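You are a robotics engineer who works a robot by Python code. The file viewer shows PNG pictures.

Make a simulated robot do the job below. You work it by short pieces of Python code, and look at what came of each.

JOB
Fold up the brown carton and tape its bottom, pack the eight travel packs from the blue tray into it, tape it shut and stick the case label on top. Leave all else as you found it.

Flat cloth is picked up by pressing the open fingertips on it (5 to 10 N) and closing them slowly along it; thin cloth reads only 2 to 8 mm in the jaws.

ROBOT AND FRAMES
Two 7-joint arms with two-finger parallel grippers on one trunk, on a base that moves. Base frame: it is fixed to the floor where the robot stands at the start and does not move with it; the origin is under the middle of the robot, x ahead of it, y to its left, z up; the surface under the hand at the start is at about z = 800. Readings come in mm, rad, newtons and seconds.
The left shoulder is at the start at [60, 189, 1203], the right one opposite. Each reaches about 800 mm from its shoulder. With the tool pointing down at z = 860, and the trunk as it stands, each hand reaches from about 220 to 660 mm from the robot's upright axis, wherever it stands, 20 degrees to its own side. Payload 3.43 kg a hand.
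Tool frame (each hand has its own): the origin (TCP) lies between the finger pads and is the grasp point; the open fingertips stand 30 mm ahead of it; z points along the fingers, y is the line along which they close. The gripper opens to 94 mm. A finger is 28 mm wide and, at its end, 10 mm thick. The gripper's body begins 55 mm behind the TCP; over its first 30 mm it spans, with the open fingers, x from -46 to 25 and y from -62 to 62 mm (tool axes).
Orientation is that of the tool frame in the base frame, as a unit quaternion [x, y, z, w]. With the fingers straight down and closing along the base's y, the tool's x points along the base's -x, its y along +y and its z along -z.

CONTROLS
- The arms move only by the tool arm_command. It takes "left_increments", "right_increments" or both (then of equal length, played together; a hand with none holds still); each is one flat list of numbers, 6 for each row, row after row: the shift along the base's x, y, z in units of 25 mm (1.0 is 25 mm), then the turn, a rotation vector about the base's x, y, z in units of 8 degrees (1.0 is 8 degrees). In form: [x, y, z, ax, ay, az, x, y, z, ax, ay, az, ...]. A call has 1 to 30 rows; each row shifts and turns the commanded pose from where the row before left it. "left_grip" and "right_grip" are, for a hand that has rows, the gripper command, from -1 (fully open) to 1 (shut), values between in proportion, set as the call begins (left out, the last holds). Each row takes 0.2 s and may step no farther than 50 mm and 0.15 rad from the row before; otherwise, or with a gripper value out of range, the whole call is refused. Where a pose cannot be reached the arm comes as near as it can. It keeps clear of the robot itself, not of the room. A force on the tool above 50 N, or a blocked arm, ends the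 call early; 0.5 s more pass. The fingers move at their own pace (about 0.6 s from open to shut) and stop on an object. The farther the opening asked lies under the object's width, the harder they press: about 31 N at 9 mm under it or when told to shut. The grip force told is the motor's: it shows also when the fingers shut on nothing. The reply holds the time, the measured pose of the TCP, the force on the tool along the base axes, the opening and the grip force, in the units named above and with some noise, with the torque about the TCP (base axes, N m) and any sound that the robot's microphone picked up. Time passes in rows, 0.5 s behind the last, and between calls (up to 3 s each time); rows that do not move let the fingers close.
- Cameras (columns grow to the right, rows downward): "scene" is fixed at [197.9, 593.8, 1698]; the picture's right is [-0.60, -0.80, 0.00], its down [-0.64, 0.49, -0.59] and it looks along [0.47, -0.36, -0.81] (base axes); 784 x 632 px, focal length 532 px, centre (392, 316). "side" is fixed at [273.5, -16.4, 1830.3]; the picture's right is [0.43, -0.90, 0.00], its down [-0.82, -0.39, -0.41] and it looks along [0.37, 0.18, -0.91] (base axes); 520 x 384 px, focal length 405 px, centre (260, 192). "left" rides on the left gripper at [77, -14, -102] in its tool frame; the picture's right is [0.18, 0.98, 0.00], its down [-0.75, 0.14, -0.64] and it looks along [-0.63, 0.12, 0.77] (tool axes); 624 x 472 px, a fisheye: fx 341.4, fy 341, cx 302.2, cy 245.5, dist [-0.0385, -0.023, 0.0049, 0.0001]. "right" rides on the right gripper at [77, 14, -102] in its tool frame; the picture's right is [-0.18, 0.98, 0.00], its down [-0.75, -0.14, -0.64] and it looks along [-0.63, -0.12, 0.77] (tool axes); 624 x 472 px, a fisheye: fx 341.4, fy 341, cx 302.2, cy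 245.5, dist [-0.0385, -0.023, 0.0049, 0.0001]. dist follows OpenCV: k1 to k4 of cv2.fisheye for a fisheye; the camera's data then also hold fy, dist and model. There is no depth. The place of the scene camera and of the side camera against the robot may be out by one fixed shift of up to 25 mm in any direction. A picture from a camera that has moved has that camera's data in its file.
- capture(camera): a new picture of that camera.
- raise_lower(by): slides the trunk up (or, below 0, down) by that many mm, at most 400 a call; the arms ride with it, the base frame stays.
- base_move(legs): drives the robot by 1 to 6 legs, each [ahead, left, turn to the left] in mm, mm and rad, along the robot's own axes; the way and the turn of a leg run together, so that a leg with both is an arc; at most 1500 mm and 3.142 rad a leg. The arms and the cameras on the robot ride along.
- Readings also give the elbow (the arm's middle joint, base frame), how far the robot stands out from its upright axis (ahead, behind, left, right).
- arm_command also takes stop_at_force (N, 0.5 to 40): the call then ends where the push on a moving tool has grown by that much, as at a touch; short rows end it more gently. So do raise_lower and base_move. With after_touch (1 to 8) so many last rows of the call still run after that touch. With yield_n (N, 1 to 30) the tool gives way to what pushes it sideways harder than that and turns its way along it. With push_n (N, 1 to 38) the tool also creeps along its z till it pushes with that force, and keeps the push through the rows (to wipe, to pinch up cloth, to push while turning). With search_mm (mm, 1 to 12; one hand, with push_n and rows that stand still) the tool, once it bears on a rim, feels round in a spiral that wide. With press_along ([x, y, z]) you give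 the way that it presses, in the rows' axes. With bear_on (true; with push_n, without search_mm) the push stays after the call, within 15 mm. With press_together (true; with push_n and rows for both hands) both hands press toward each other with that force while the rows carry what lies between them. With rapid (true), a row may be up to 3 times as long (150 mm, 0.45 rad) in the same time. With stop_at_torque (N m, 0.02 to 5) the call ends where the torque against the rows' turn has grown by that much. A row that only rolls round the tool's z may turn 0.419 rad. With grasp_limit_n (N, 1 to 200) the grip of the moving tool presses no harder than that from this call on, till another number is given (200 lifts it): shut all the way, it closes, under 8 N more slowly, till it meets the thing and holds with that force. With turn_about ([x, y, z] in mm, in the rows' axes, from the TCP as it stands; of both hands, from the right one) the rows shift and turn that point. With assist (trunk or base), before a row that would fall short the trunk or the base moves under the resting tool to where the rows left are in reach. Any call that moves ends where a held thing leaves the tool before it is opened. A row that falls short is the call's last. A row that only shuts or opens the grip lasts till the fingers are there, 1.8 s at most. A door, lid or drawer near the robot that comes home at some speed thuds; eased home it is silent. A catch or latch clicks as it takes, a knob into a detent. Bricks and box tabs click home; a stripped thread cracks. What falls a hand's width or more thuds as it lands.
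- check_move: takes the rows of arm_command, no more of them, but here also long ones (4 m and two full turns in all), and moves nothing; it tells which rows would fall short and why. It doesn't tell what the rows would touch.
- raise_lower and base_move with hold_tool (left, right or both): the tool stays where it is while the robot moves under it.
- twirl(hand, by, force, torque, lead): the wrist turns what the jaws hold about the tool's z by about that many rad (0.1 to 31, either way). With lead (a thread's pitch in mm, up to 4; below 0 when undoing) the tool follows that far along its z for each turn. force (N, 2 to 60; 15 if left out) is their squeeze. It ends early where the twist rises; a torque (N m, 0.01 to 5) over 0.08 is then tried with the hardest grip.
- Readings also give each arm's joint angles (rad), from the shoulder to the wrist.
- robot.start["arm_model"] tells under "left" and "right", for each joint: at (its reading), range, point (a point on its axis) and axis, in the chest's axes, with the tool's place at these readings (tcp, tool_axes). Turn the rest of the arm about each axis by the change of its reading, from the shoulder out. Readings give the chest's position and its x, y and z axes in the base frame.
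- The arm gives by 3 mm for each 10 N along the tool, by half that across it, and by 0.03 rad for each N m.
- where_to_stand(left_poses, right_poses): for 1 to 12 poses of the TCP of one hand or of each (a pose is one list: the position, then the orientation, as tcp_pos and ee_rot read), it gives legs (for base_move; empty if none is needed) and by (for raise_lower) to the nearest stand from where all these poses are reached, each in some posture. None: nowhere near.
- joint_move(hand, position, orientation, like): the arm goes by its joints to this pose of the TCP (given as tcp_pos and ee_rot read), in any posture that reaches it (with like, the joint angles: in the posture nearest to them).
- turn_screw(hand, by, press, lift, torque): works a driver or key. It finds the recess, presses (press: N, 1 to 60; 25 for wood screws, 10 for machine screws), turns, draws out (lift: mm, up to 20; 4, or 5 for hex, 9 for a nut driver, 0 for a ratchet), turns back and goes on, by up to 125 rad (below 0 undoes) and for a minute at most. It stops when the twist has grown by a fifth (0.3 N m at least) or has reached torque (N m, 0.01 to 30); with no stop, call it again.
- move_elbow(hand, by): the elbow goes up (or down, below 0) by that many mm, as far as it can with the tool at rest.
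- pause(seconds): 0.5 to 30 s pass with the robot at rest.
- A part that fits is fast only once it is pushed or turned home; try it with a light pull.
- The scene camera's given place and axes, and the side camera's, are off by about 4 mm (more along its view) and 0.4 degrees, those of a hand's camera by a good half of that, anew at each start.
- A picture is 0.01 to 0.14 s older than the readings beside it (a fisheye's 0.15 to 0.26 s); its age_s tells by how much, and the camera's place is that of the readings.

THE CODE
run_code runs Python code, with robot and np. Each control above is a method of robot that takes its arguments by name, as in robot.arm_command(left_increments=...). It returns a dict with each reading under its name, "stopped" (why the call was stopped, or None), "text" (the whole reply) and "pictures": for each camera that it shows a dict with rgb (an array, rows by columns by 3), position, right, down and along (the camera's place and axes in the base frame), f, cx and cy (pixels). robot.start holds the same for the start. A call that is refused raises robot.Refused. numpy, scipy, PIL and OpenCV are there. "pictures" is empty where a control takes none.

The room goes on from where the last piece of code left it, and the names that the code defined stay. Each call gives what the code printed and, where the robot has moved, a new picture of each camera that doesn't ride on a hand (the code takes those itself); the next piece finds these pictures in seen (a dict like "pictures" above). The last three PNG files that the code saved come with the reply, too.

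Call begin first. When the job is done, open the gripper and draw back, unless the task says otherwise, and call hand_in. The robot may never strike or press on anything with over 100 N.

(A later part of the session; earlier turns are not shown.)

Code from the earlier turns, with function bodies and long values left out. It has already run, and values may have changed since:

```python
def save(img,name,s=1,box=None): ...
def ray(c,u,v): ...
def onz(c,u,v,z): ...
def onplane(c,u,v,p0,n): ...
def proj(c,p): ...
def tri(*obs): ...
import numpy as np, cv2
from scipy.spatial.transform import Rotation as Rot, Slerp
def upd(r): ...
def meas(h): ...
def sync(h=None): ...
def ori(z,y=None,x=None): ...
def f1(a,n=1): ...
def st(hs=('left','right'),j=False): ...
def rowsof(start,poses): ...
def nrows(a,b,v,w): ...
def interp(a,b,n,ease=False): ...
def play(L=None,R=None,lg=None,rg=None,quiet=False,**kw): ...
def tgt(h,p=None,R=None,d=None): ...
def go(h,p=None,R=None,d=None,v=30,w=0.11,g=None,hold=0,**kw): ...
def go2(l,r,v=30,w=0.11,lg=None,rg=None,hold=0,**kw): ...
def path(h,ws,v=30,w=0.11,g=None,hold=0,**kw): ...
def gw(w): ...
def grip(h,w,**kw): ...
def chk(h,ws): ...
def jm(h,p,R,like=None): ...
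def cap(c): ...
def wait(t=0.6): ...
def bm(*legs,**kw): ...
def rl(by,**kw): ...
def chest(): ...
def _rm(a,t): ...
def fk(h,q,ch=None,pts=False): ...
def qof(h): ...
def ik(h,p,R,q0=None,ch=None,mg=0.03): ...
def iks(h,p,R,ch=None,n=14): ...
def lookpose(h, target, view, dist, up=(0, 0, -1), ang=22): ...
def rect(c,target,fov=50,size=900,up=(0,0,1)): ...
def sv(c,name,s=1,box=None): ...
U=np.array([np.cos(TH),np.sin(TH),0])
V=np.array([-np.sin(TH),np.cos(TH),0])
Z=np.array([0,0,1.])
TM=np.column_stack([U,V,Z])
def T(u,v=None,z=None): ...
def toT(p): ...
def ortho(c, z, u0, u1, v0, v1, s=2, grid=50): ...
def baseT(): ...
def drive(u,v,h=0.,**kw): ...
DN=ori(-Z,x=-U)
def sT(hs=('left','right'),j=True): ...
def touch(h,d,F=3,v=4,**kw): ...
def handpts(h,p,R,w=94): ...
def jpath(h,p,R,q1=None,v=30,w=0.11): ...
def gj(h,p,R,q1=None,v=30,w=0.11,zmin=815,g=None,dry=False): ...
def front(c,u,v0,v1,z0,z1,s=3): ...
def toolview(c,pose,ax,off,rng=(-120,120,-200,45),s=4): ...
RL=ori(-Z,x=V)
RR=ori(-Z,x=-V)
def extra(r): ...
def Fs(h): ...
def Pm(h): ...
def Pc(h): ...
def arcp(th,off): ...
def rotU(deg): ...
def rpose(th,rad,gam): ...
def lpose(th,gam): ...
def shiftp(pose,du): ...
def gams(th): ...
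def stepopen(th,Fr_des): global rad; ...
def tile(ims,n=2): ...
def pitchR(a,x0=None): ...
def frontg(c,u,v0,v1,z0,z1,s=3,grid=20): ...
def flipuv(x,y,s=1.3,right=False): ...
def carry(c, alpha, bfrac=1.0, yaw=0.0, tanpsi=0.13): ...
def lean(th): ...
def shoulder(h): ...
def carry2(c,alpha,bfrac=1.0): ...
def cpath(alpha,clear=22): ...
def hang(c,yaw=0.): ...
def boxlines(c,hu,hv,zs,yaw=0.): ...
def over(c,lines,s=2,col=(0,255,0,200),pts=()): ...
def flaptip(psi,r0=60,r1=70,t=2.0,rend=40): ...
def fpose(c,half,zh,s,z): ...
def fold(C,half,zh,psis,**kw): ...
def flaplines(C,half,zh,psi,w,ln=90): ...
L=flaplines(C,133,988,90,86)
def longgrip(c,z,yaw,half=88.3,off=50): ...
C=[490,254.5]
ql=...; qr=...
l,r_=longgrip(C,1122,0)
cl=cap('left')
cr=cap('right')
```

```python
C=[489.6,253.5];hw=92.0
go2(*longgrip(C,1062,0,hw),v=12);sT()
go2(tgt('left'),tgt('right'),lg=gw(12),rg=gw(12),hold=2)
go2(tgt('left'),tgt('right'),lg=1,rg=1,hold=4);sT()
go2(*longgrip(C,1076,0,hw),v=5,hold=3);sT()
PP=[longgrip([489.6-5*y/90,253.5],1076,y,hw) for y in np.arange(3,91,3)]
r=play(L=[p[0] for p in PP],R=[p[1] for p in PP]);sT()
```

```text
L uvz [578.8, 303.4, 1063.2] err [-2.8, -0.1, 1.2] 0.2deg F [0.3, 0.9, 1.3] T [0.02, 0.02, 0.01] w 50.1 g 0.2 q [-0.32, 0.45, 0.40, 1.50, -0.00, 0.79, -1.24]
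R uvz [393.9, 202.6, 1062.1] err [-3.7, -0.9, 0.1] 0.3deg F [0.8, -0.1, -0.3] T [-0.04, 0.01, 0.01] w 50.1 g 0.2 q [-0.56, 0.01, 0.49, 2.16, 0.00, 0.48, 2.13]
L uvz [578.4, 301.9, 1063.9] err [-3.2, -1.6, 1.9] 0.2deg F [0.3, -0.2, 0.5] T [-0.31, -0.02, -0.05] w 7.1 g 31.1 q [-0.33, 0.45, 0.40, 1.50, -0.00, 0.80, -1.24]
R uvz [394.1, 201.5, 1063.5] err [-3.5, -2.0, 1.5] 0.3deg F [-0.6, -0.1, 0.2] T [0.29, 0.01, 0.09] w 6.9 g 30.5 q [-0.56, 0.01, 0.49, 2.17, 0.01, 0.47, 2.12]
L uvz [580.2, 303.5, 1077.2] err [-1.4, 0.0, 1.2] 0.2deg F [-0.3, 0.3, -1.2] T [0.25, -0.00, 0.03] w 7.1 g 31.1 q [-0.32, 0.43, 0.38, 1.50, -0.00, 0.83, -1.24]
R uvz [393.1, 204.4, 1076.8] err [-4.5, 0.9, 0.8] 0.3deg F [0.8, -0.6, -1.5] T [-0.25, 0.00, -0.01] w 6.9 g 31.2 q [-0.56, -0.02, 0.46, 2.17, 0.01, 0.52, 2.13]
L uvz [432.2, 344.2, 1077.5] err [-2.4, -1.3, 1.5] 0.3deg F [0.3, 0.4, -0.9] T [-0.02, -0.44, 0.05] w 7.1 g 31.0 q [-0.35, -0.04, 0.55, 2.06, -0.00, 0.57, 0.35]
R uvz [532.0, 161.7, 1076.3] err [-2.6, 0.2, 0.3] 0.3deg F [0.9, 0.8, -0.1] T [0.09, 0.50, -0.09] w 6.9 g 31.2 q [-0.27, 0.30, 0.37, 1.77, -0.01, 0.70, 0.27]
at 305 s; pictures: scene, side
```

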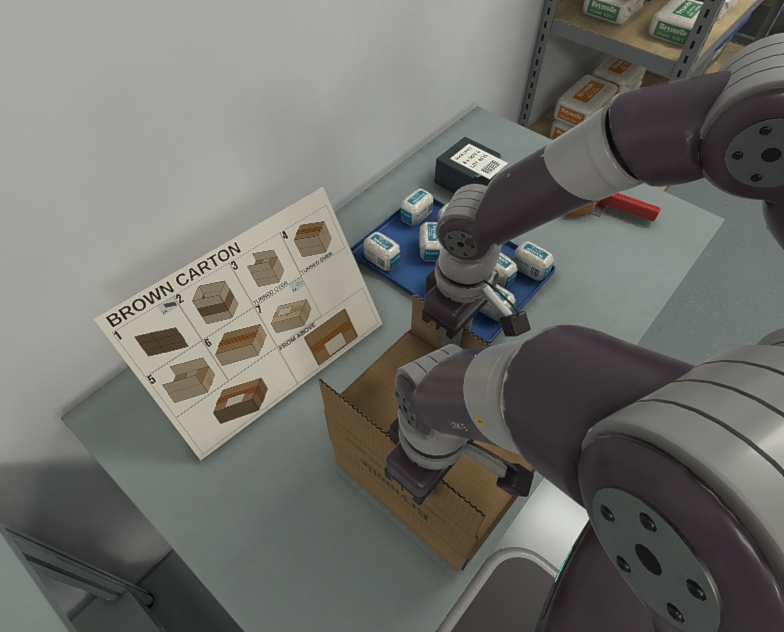

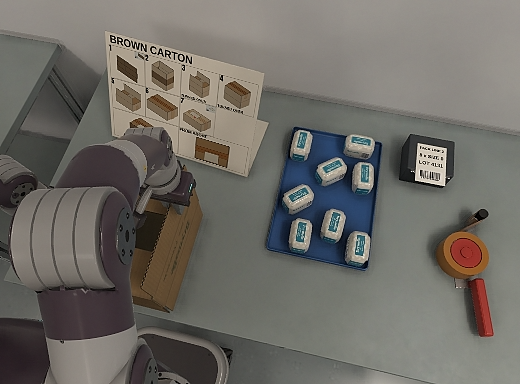

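```python
r=go2(tgt('left',d=-Z*20),tgt('right',d=-Z*20),v=2,stop_at_force=3);sT()
go2(tgt('left'),tgt('right'),lg=gw(40),rg=gw(40),hold=3)
wait(0.5);sync()
go2(tgt('left',d=Z*70),tgt('right',d=Z*70),v=15)
def drive(u,v,h=0.,**kw):
    b=baseT();d=np.array([u-b[0],v-b[1]]);c,s=np.cos(b[2]),np.sin(b[2])
    r=upd(robot.base_move(legs=[[float(c*d[0]+s*d[1]),float(-s*d[0]+c*d[1]),float(h-b[2])]],**kw));extra(r)
    if r['stopped']: print('BASE STOPPED',r['stopped'])
    if 'hold_tool' not in kw: wait(0.7);sync()
    print('baseT',f1(baseT(),3));return r
go2((T(485,400,1135),RL),(T(485,107,1135),RR),lg=gw(80),rg=gw(80));sT()
cl=cap('left');cr=cap('right')
L=boxlines([484,253.5],133,92,[800,890,990,1080])
save(np.hstack([over(cl,L)[50:700,150:1150],over(cr,L)[50:700,100:1100]]),'a.png')
```

```text
STOPPED: stopped in row 9 (right hand): the force on the tool changed by as much as was asked; the commanded pose now lies on the row's line, as far along as the tool got
L uvz [432.4, 344.0, 1063.8] err [0.0, 0.0, 0.0] 0.0deg F [-0.6, -0.2, -1.3] T [0.08, -0.49, 0.08] w 7.1 g 30.9 q [-0.35, -0.01, 0.57, 2.05, -0.01, 0.53, 0.36]
R uvz [530.7, 161.3, 1064.6] err [0.0, 0.0, 0.0] 0.0deg F [0.4, -0.6, 0.3] T [0.02, 0.57, -0.03] w 6.9 g 31.0 q [-0.27, 0.32, 0.39, 1.78, 0.00, 0.66, 0.27]
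L uvz [488.1, 398.5, 1136.9] err [3.1, -1.5, 1.9] 0.5deg F [1.1, 0.3, 0.3] T [0.01, -0.00, -0.02] w 80.3 g 0.1 q [-0.13, 0.02, 0.42, 1.93, 0.01, 0.77, -1.44]
R uvz [485.7, 105.7, 1134.5] err [0.7, -1.3, -0.5] 0.1deg F [-0.3, 0.2, 0.0] T [-0.05, -0.01, -0.02] w 80.0 g 0.0 q [-0.14, 0.04, 0.38, 1.95, -0.00, 0.77, -1.44]
at 314 s; pictures: scene, side, a.png
```

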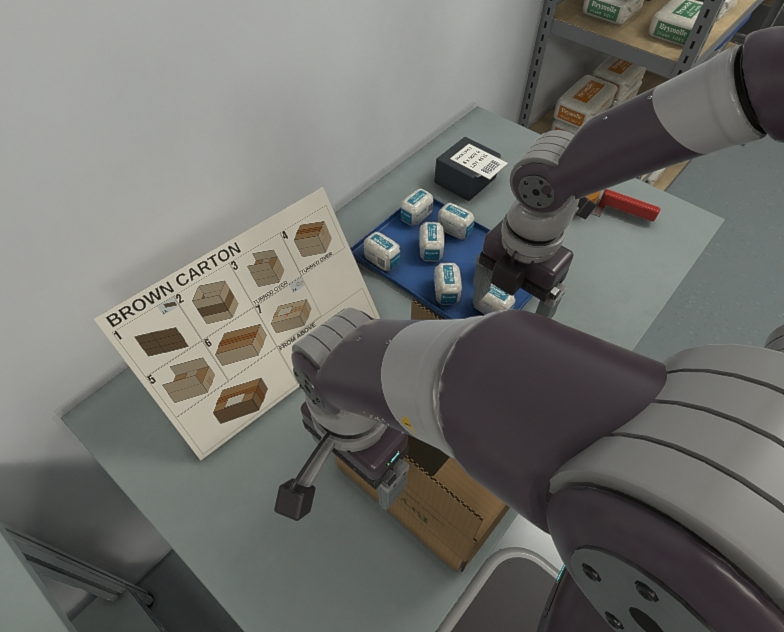

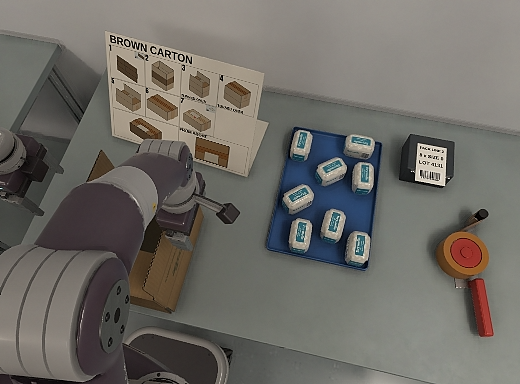

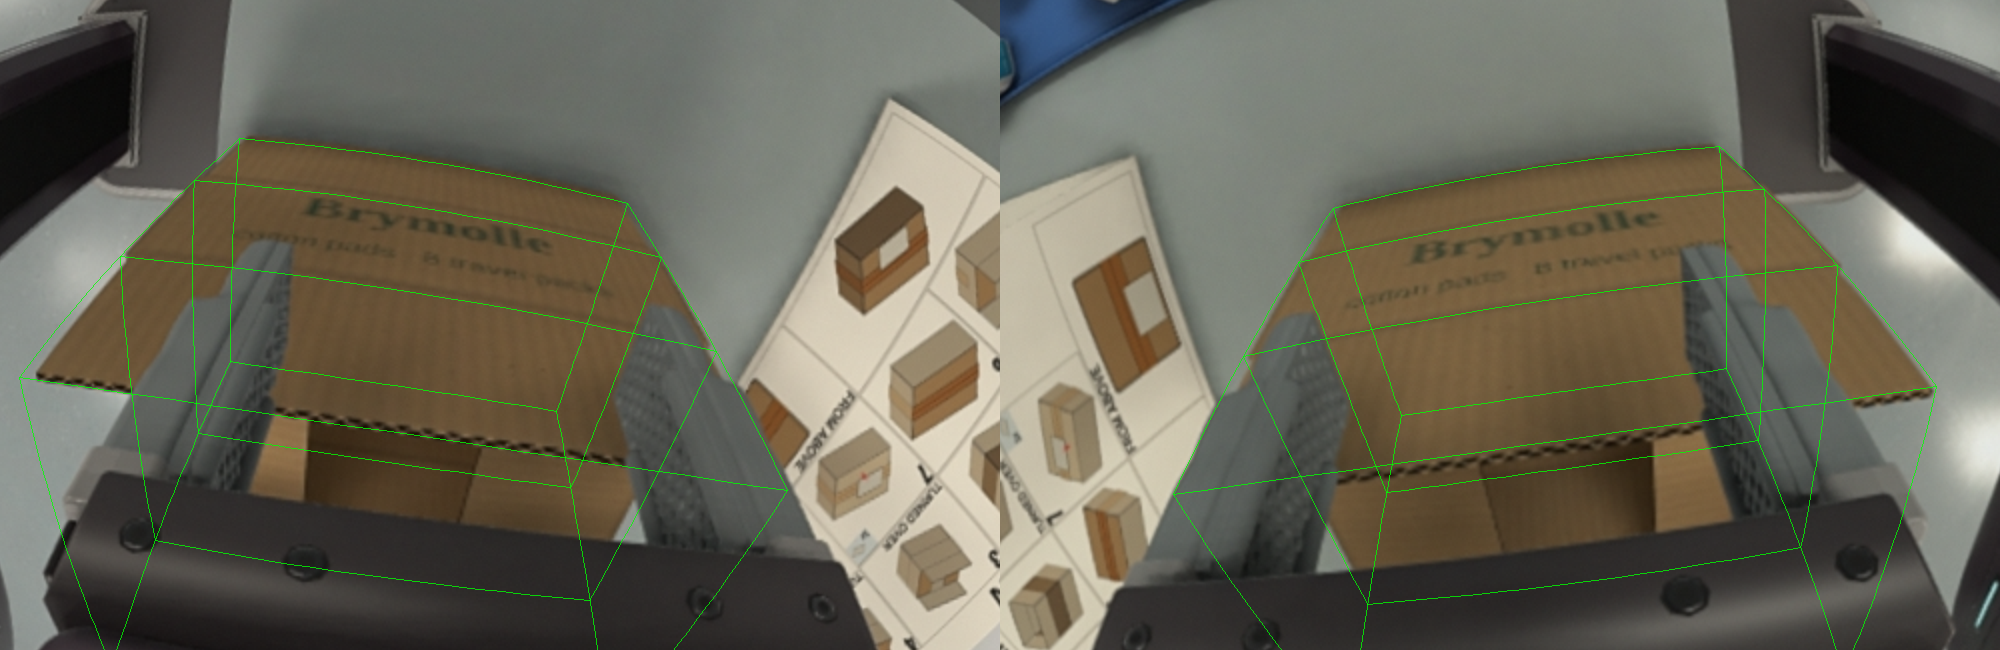

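```python
def fpose2(C,half,zh,psi,r,gam=15,t=3.0):
    a=np.radians(psi);g=np.radians(gam);d=np.array([np.sin(a),np.cos(a)]);n=np.array([-np.cos(a),np.sin(a)]);e=np.array([np.cos(g),np.sin(g)])
    tip=r*d+(t+14*abs(e@n))*n;out=[]
    for s,R0 in((1,RL),(-1,RR)):
        R=rotU(-s*gam)*R0;out.append((T(C[0],C[1]+s*(half-tip[0]),zh+tip[1])-R.apply([0,0,30]),R))
    return out
C=[483,254]
rr=lambda psi: np.interp(psi,[0,60,90],[58,56,68])
l,r_=fpose2(C,90.5,990,0,58,t=14)
go2((l[0]+Z*55,l[1]),(r_[0]+Z*55,r_[1]));go2(l,r_,v=15);sT()
for psi in [0,8,16,24,32,42,52,62,70,77,83]:
    go2(*fpose2(C,90.5,990,psi,rr(psi)),v=5,hold=3)
    print(psi,f1(Fs('left')),f1(Fs('right')))
    if max(np.linalg.norm(Fs('left')),np.linalg.norm(Fs('right')))>15: break
sT()
cl=cap('left');cr=cap('right');save(np.hstack([cl['rgb'],cr['rgb']]),'a.png',1.3)
```

```text
L uvz [484.1, 379.2, 1077.2] err [1.1, -0.6, 0.2] 0.2deg F [0.5, -0.2, 0.2] T [0.02, 0.04, -0.03] w 80.3 g 0.0 q [-0.02, 0.06, 0.53, 1.94, 0.44, 0.65, -1.90]
R uvz [483.5, 126.7, 1076.8] err [0.5, -1.5, -0.2] 0.3deg F [0.1, 0.6, -0.3] T [0.01, -0.00, -0.04] w 80.0 g 0.1 q [-0.04, 0.08, 0.50, 1.95, 0.44, 0.65, -1.90]
0 [-0.5, 0.0, 0.5] [-0.5, 0.4, -0.3]
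8 [-0.2, 3.3, 0.6] [-0.1, -3.5, 0.5]
16 [-0.0, 5.5, 0.1] [-0.0, -5.2, 0.5]
24 [0.1, 6.8, 1.8] [0.1, -5.7, 3.1]
32 [0.1, 6.2, 3.3] [0.3, -6.1, 2.7]
42 [-0.2, 6.2, 1.9] [0.5, -7.6, 1.9]
52 [1.5, 6.8, 2.2] [-1.8, -5.2, 2.7]
62 [0.8, 5.0, 3.1] [-0.0, -5.4, 2.1]
70 [0.7, 3.7, 3.6] [0.2, -4.3, 2.9]
77 [-1.0, 5.7, 5.2] [1.2, -5.9, 4.9]
83 [-0.3, 4.0, 6.4] [-1.0, -5.1, 5.9]
L uvz [484.4, 288.8, 1035.1] err [1.4, 0.6, 3.3] 0.5deg F [-0.3, 4.0, 6.4] T [0.18, 0.14, -0.10] w 80.2 g 0.1 q [-0.31, 0.18, 0.58, 1.86, 0.53, 0.49, -1.73]
R uvz [483.8, 218.9, 1034.0] err [0.8, -0.9, 2.2] 0.6deg F [-1.0, -5.1, 5.9] T [-0.21, 0.03, 0.02] w 80.0 g 0.1 q [-0.32, 0.21, 0.55, 1.87, 0.53, 0.49, -1.73]
at 330 s; pictures: scene, side, a.png
```

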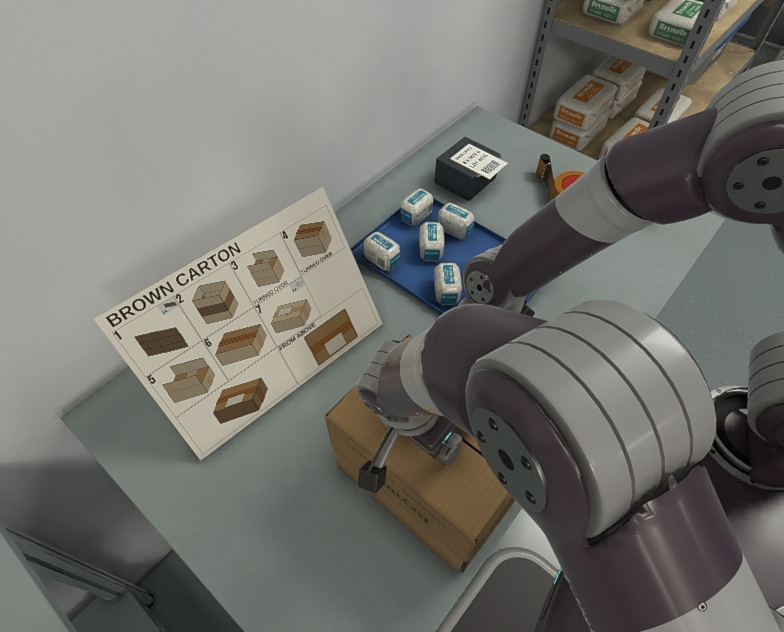

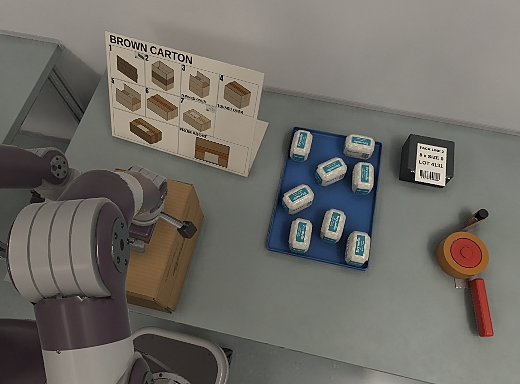

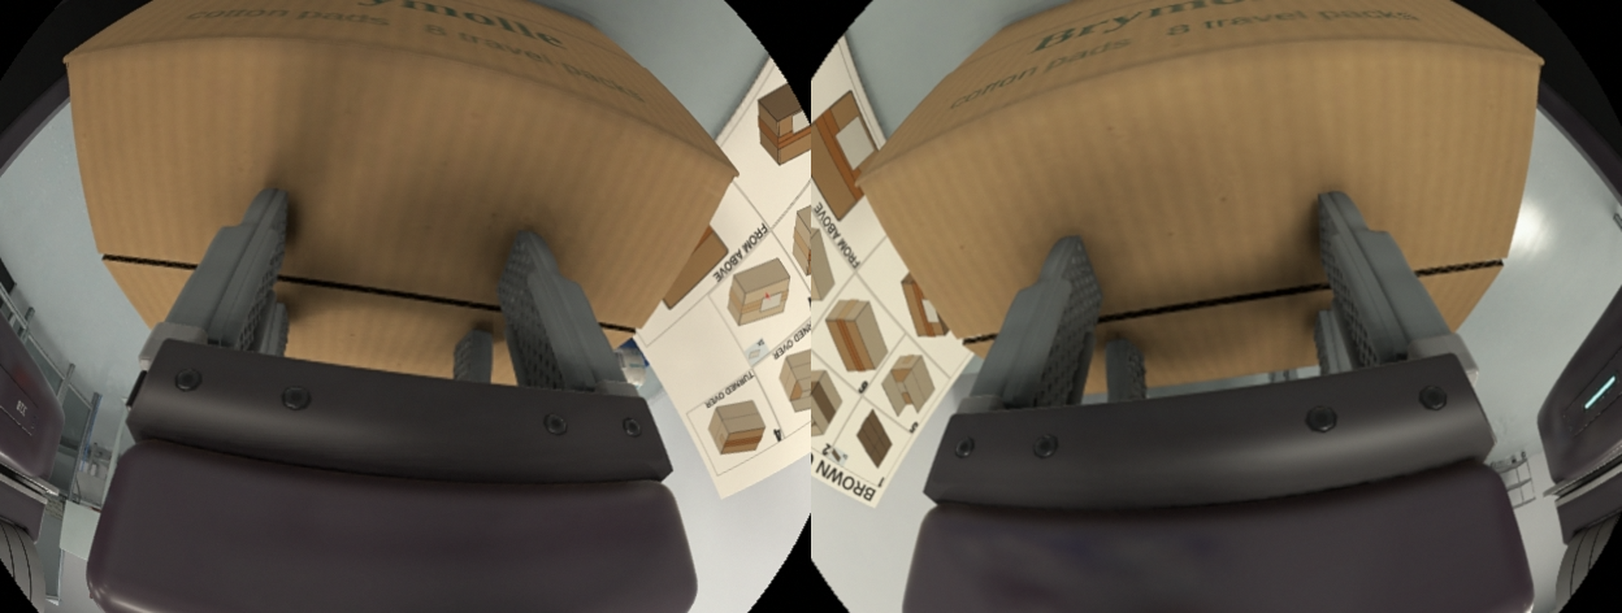

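```python
for psi in [86,89,92,95,98,101]:
    go2(*fpose2(C,90.5,990,psi,rr(min(psi,84))),v=5,hold=4)
    print(psi,f1(Fs('left')),f1(Fs('right')),'tip z',f1([(meas(h)[0]+meas(h)[1].apply([14,0,30]))[2] for h in('left','right')]))
    if max(Fs('left')[2],Fs('right')[2])>11: break
cl=cap('left');cr=cap('right');save(np.hstack([cl['rgb'],cr['rgb']]),'a.png',1.3)
```

```text
86 [-0.9, 4.5, 4.4] [0.6, -3.9, 5.7] tip z [998.5, 999.5]
89 [-0.3, 2.6, 4.7] [-0.5, -2.3, 4.1] tip z [996.1, 994.9]
92 [-0.2, 2.7, 5.2] [-1.8, -3.3, 5.9] tip z [994.4, 992.8]
95 [0.4, 3.2, 10.3] [-0.7, -2.4, 10.0] tip z [993.9, 992.5]
98 [1.2, 2.3, 16.5] [-0.4, -2.9, 19.9] tip z [992.3, 992.3]
at 336 s; pictures: scene, side, a.png
```

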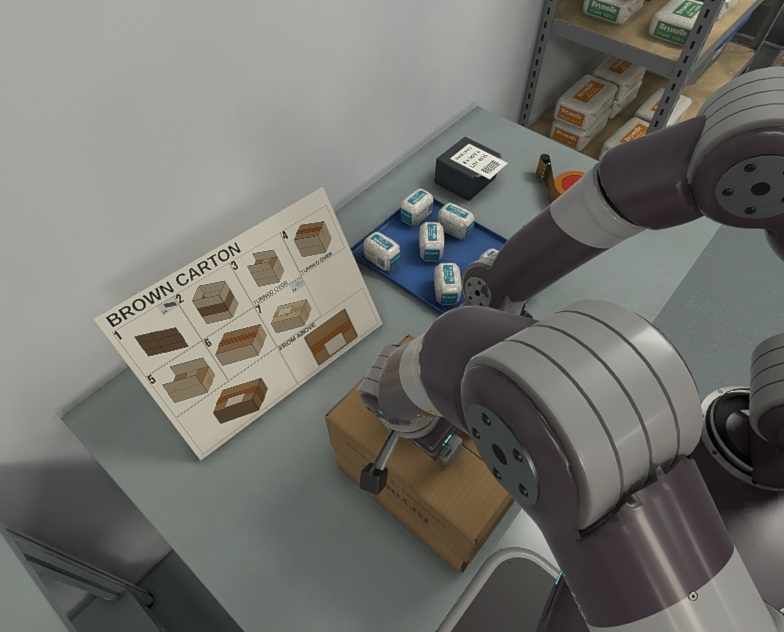

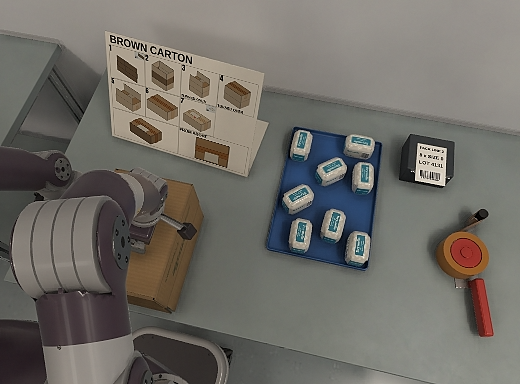

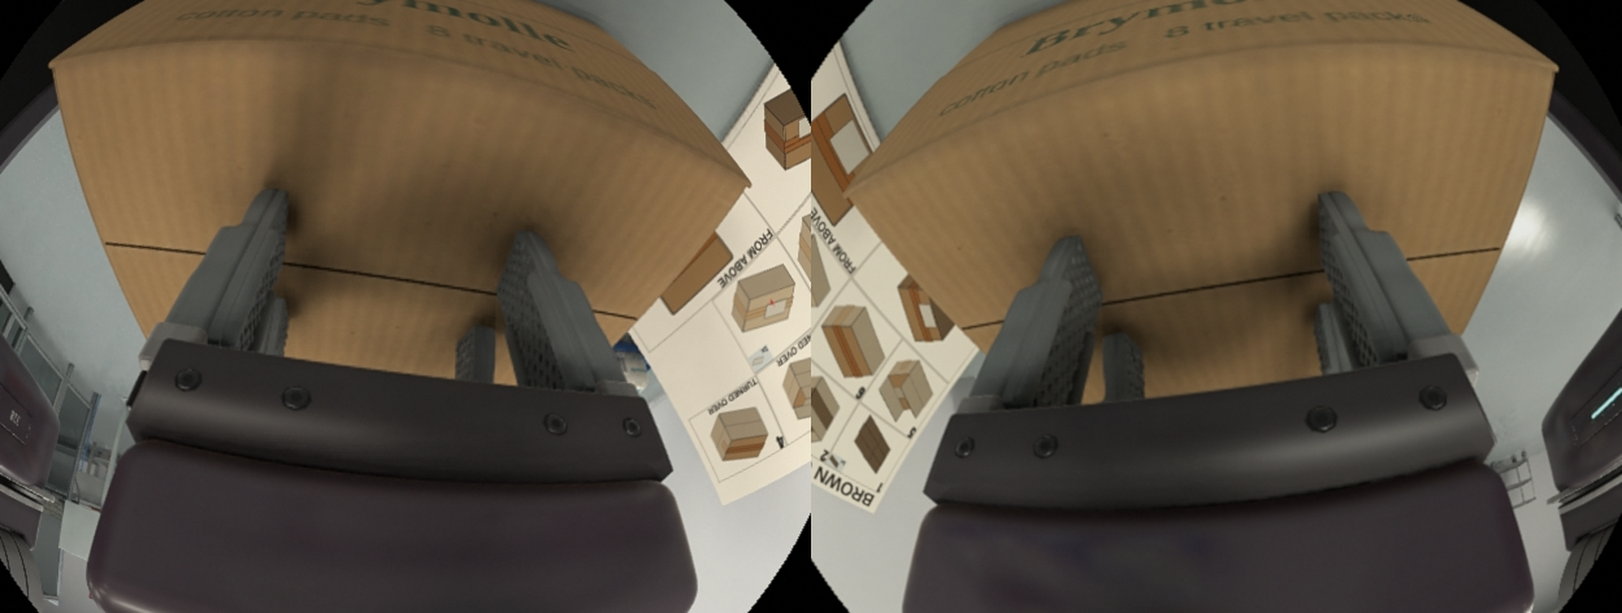

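```python
save(np.hstack([ortho(cl,992,330,640,200,370,3,20),ortho(cr,992,330,640,140,310,3,20)]),'a.png')
PP=[fpose2(C,90.5,990,p,rr(min(p,84))) for p in range(92,39,-4)]
play(L=[p[0] for p in PP],R=[p[1] for p in PP])
go2((T(470,440,1120),RL),(T(470,70,1120),RR));sT()
cl=cap('left');cr=cap('right');save(np.hstack([cl['rgb'],cr['rgb']]),'b.png',1.3)
```

```text
L uvz [470.1, 439.5, 1120.7] err [0.1, -0.5, 0.7] 0.4deg F [0.1, 0.2, 0.3] T [-0.05, 0.02, 0.01] w 80.2 g 0.0 q [0.00, -0.05, 0.43, 1.99, 0.00, 0.76, -1.57]
R uvz [471.9, 69.6, 1120.2] err [1.9, -0.4, 0.2] 0.4deg F [0.2, 0.3, -0.3] T [0.00, 0.02, 0.03] w 80.0 g 0.0 q [-0.02, -0.02, 0.40, 2.00, 0.00, 0.76, -1.56]
at 341 s; pictures: scene, side, a.png, b.png
```

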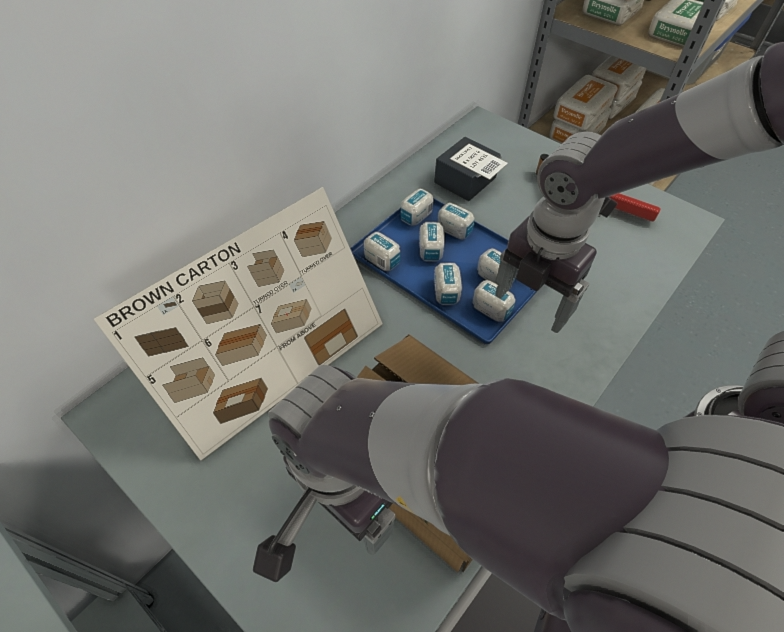

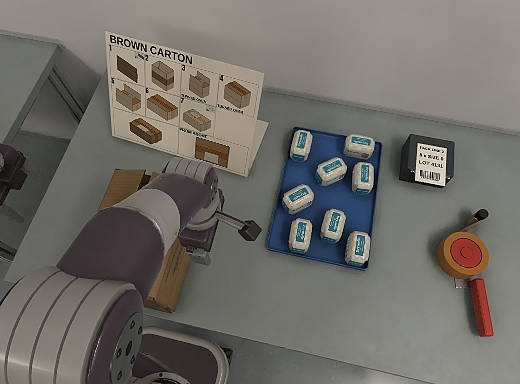

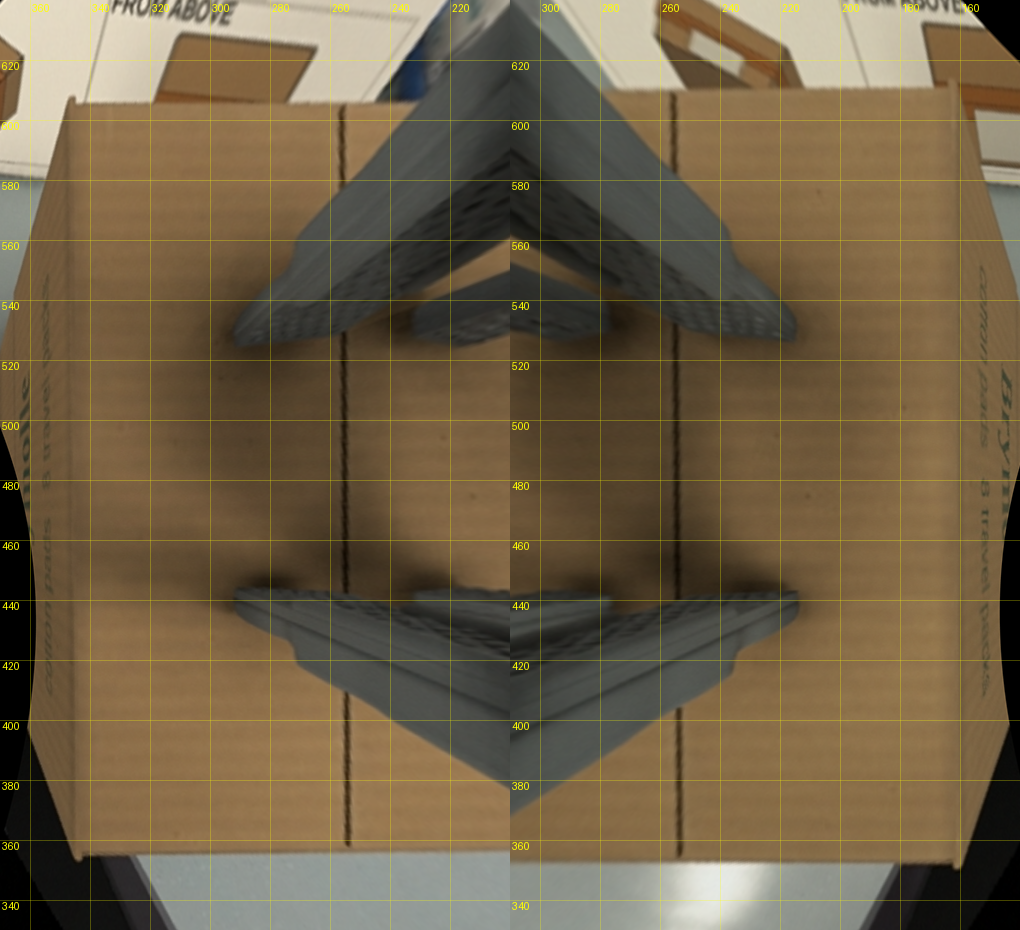

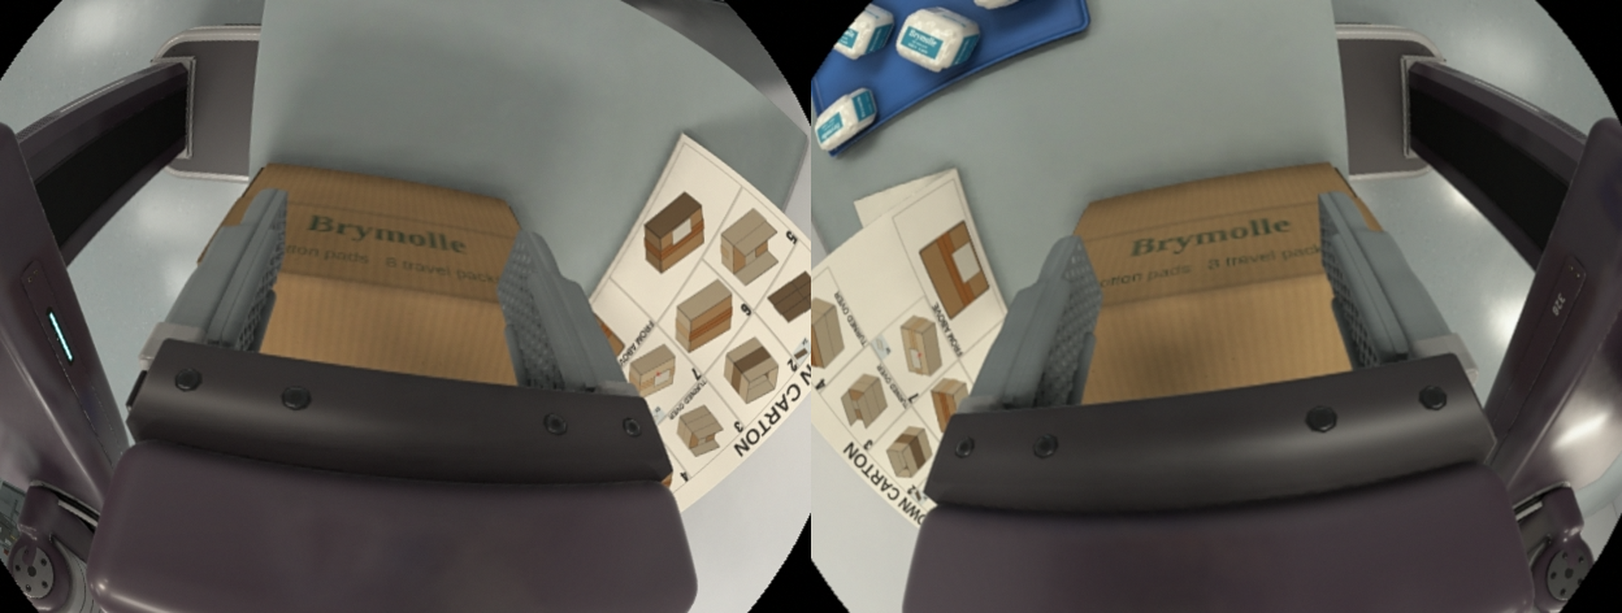

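```python
GK=np.array([185.,33.,5.])   # roller centre in tool frame (to be refined)
def gunpose(u,z,th,v=254.5,yaw=0.):
    t=np.radians(th);h_=T(-np.sin(t),0,np.cos(t));R=ori(V,x=-h_)
    return T(u,v,z)-R.apply(GK),R
def mkch(u,v,z): return (T(u,v,z),TM.copy())
q=np.array([0,0.8,0.3,1.5,-1.5,-1.5,0])
for (bu,bv,bz),ps in [((130,255,1230),[(623,935,-28),(623,993,-28),(611,1005,-20),(540,1005,-5)]),((-80,255,1230),[(540,1005,-5),(351,1005,5),(339,993,58),(339,935,60),(339,935,30)])]:
    for a in ps:
        q,e=ik('right',*gunpose(*a),q,mkch(bu,bv,bz));print(bu,a,f1(toT(gunpose(*a)[0]),0),f1(q,2),round(e,1))
go2((T(400,500,1130),DN),(T(400,20,1130),DN))
drive(30,255)
drive(30,-240)
drive(100,-240)
sT()
```

```text
130 (623, 935, -28) [739, 250, 1083] [0.04, 1.48, -0.02, 0.81, -1.60, -1.60, 1.37] 0.0
130 (623, 993, -28) [739, 250, 1141] [0.04, 1.32, -0.02, 0.94, -1.59, -1.60, 1.40] 0.0
130 (611, 1005, -20) [705, 250, 1168] [0.04, 1.09, 0.07, 1.19, -1.60, -1.60, 1.14] 0.0
130 (540, 1005, -5) [589, 250, 1186] [0.05, 0.69, 0.28, 1.72, -1.62, -1.59, 0.54] 0.0
-80 (540, 1005, -5) [589, 250, 1186] [0.03, 1.64, -0.22, 0.34, -1.57, -1.58, 1.46] 14.8
-80 (351, 1005, 5) [368, 250, 1192] [0.05, 0.67, 0.25, 1.79, -1.62, -1.59, 0.34] 0.0
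-80 (339, 993, 58) [200, 250, 1119] [0.09, 0.44, 0.80, 2.05, -1.66, -1.56, -1.17] 0.0
-80 (339, 935, 60) [195, 250, 1056] [0.09, 0.66, 0.88, 1.87, -1.66, -1.54, -1.32] 0.0
-80 (339, 935, 30) [275, 250, 1112] [0.07, 0.61, 0.63, 1.87, -1.64, -1.57, -0.48] 0.0
baseT [29.761, 255.480, -0.004]
baseT [32.524, -248.485, -0.003]
baseT [101.236, -240.628, 0.000]
L uvz [387.7, 10.7, 1130.7] err [0.0, 0.0, 0.0] 0.0deg F [-0.1, 0.1, 0.0] T [-0.02, 0.02, 0.00] w 80.2 g 0.1 q [0.25, -0.23, 0.44, 2.20, -0.00, 0.72, -0.24]
R uvz [388.2, -471.0, 1130.5] err [0.0, 0.0, 0.0] 0.0deg F [-0.1, 0.8, -0.1] T [0.00, 0.02, -0.03] w 80.0 g 0.0 q [0.19, -0.22, 0.43, 2.22, 0.00, 0.72, -0.19]
at 353 s; pictures: scene, side
```

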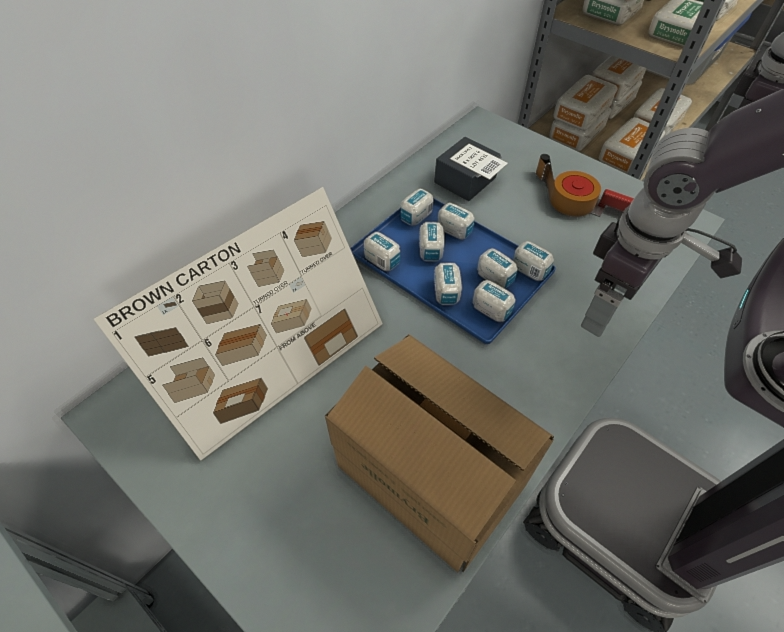

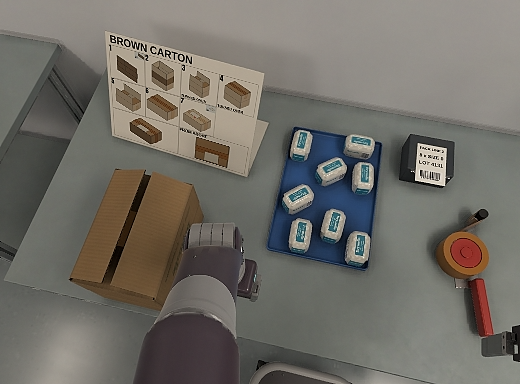

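```python
def cap(c):
    p=robot.capture(camera=c)['pictures'][c];p=dict(p)
    if c in('left','right'):
        p['tool']=meas(c);p['cam']=c
        p['raw']={k:np.array(p[k]) for k in('position','right','down','along')}
        if c in CAL: applycal(p)
    return p
CAL={}
def applycal(p,x=None):
    x=CAL[p['cam']] if x is None else x;w=p['raw']
    M=np.column_stack([w['right'],w['down'],w['along']]);M2=M@Rot.from_rotvec(x[3:6]).as_matrix()
    p['position']=w['position']+M@x[:3];p['right'],p['down'],p['along']=M2.T
    return p
def yawR(a): return ori(-Z,x=T(np.cos(np.radians(a)),np.sin(np.radians(a)),0))
GV=[]
go('right',T(520,-540,1000),yawR(180),g=-1);wait(0.6);GV.append(cap('right'))
go('right',T(600,-500,1000),yawR(100));wait(0.6);GV.append(cap('right'))
go('right',T(600,-540,1000),yawR(10));wait(0.6);GV.append(cap('right'));sT('right')
go('right',T(565,-540,930),yawR(10));wait(0.6);GV.append(cap('right'));sT('right')
save(np.hstack([ortho(c,843,430,800,-600,-430,2.5,20) for c in GV]),'a.png')
```

```text
R uvz [601.4, -538.4, 999.5] err [1.4, 1.6, -0.5] 0.1deg F [-0.3, -0.6, -0.5] T [-0.02, -0.01, 0.03] w 94.0 g 0.2 q [0.25, 0.66, 0.37, 1.40, 0.00, 0.71, 2.72]
R uvz [566.2, -539.8, 929.6] err [1.2, 0.2, -0.4] 0.1deg F [0.0, 0.1, -0.3] T [-0.00, -0.02, 0.00] w 94.0 g 0.0 q [0.27, 0.71, 0.49, 1.46, 0.00, 0.49, 2.69]
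at 365 s; pictures: scene, side, a.png
```

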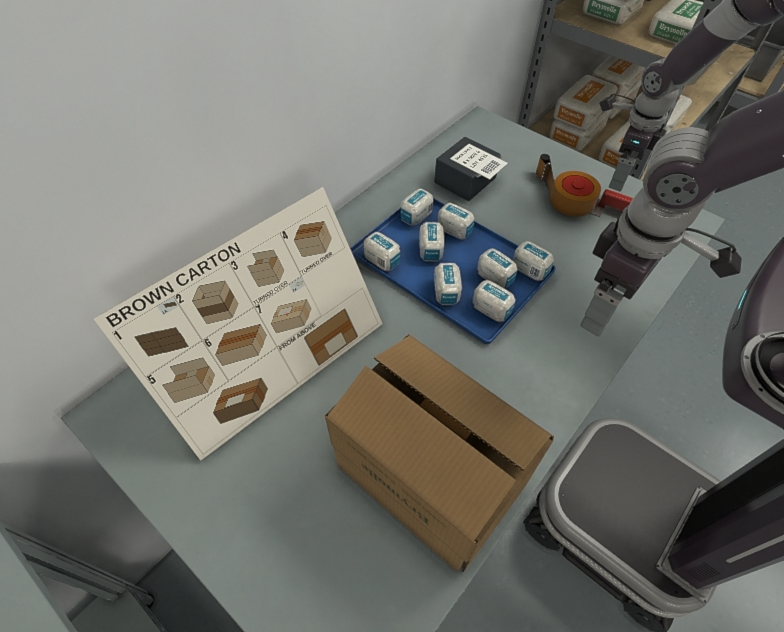

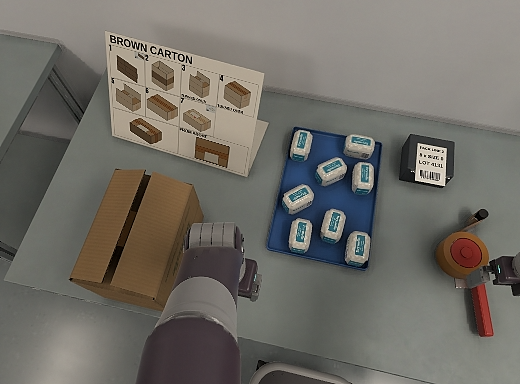

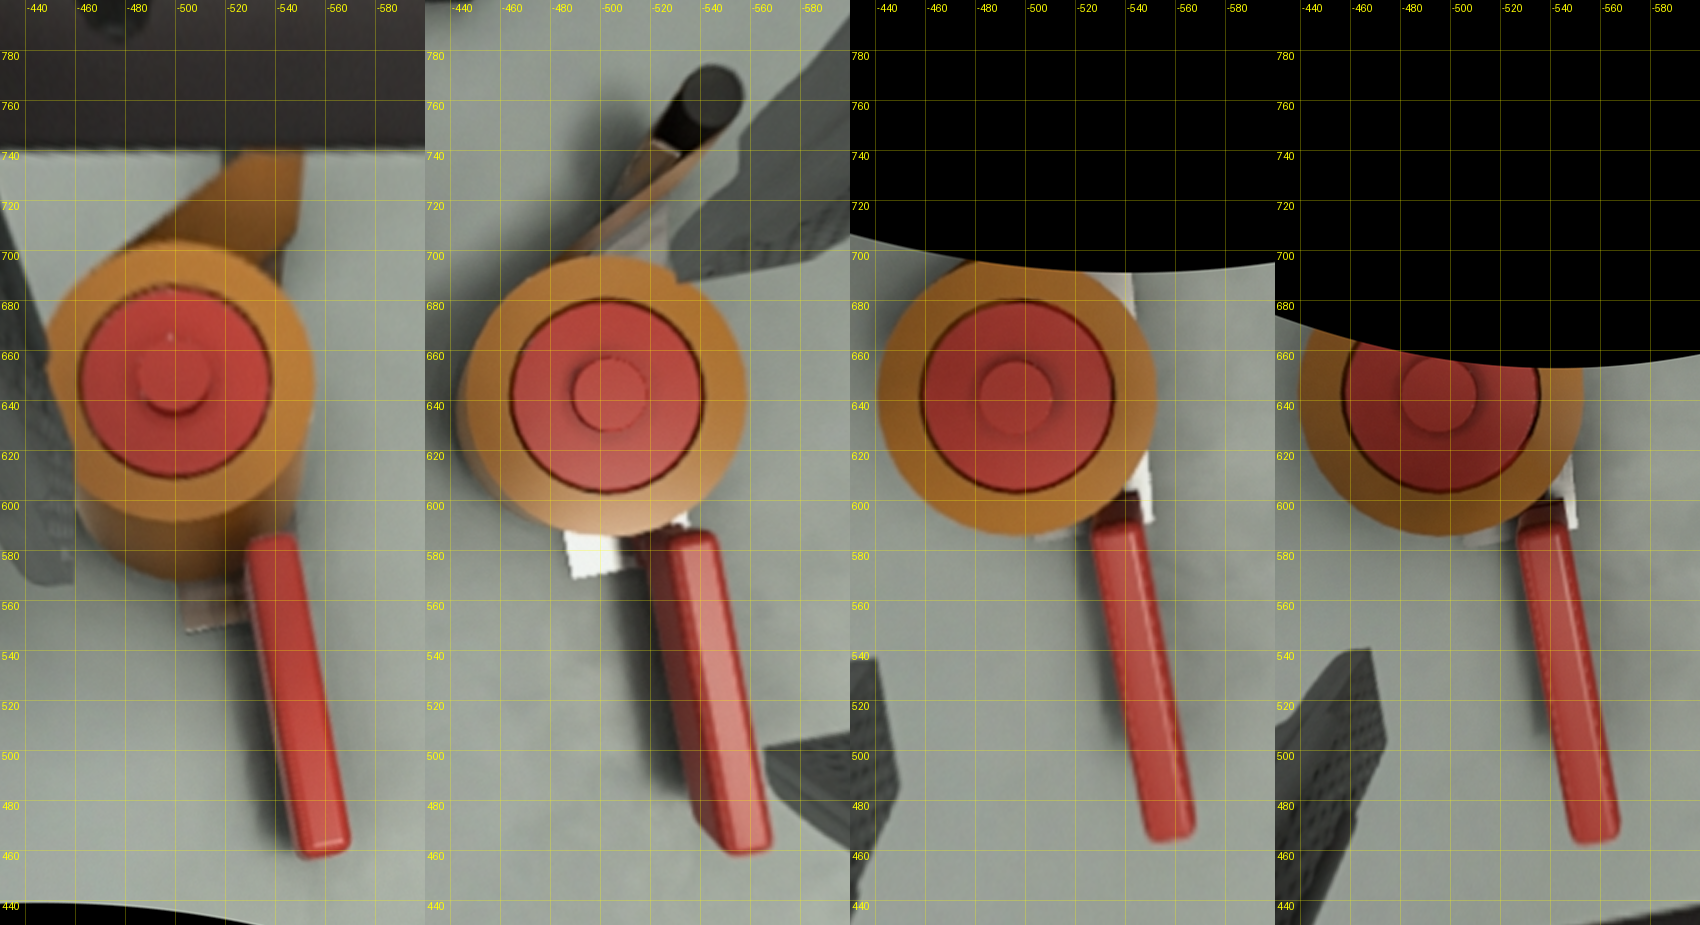

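```python
GP=(T(569,-540,836),yawR(9.5))
go('right',GP[0]+Z*45,GP[1],g=gw(46),v=15,hold=2)
r=go('right',GP[0],v=4,stop_at_force=5);sT('right')
g7=cap('right')
if not r['stopped']:
    go('right',g=gw(24),hold=2);go('right',g=1,hold=5);sT('right')
    GPm=meas('right');g8=cap('right')
    go('right',d=Z*25,v=5,hold=4);sT('right')
    g9=cap('right')
    save(tile([g7['rgb'],g8['rgb'],g9['rgb']]),'a.png')
```

```text
R uvz [570.1, -538.8, 835.3] err [1.1, 1.2, -0.7] 0.1deg F [0.2, 0.2, 0.6] T [0.03, 0.00, 0.00] w 45.9 g 0.0 q [0.27, 0.98, 0.50, 1.27, 0.00, 0.39, 2.71]
R uvz [571.7, -540.0, 835.7] err [2.7, -0.0, -0.3] 0.5deg F [0.1, 0.7, 0.3] T [0.03, -0.06, 0.13] w 26.6 g 30.4 q [0.27, 0.98, 0.50, 1.27, 0.00, 0.39, 2.71]
R uvz [571.9, -539.5, 859.8] err [2.9, 0.5, -1.2] 0.3deg F [-0.4, 0.5, -4.4] T [-0.13, 0.25, 0.00] w 26.6 g 30.3 q [0.27, 0.90, 0.50, 1.32, 0.00, 0.41, 2.71]
at 375 s; pictures: scene, side, a.png
```

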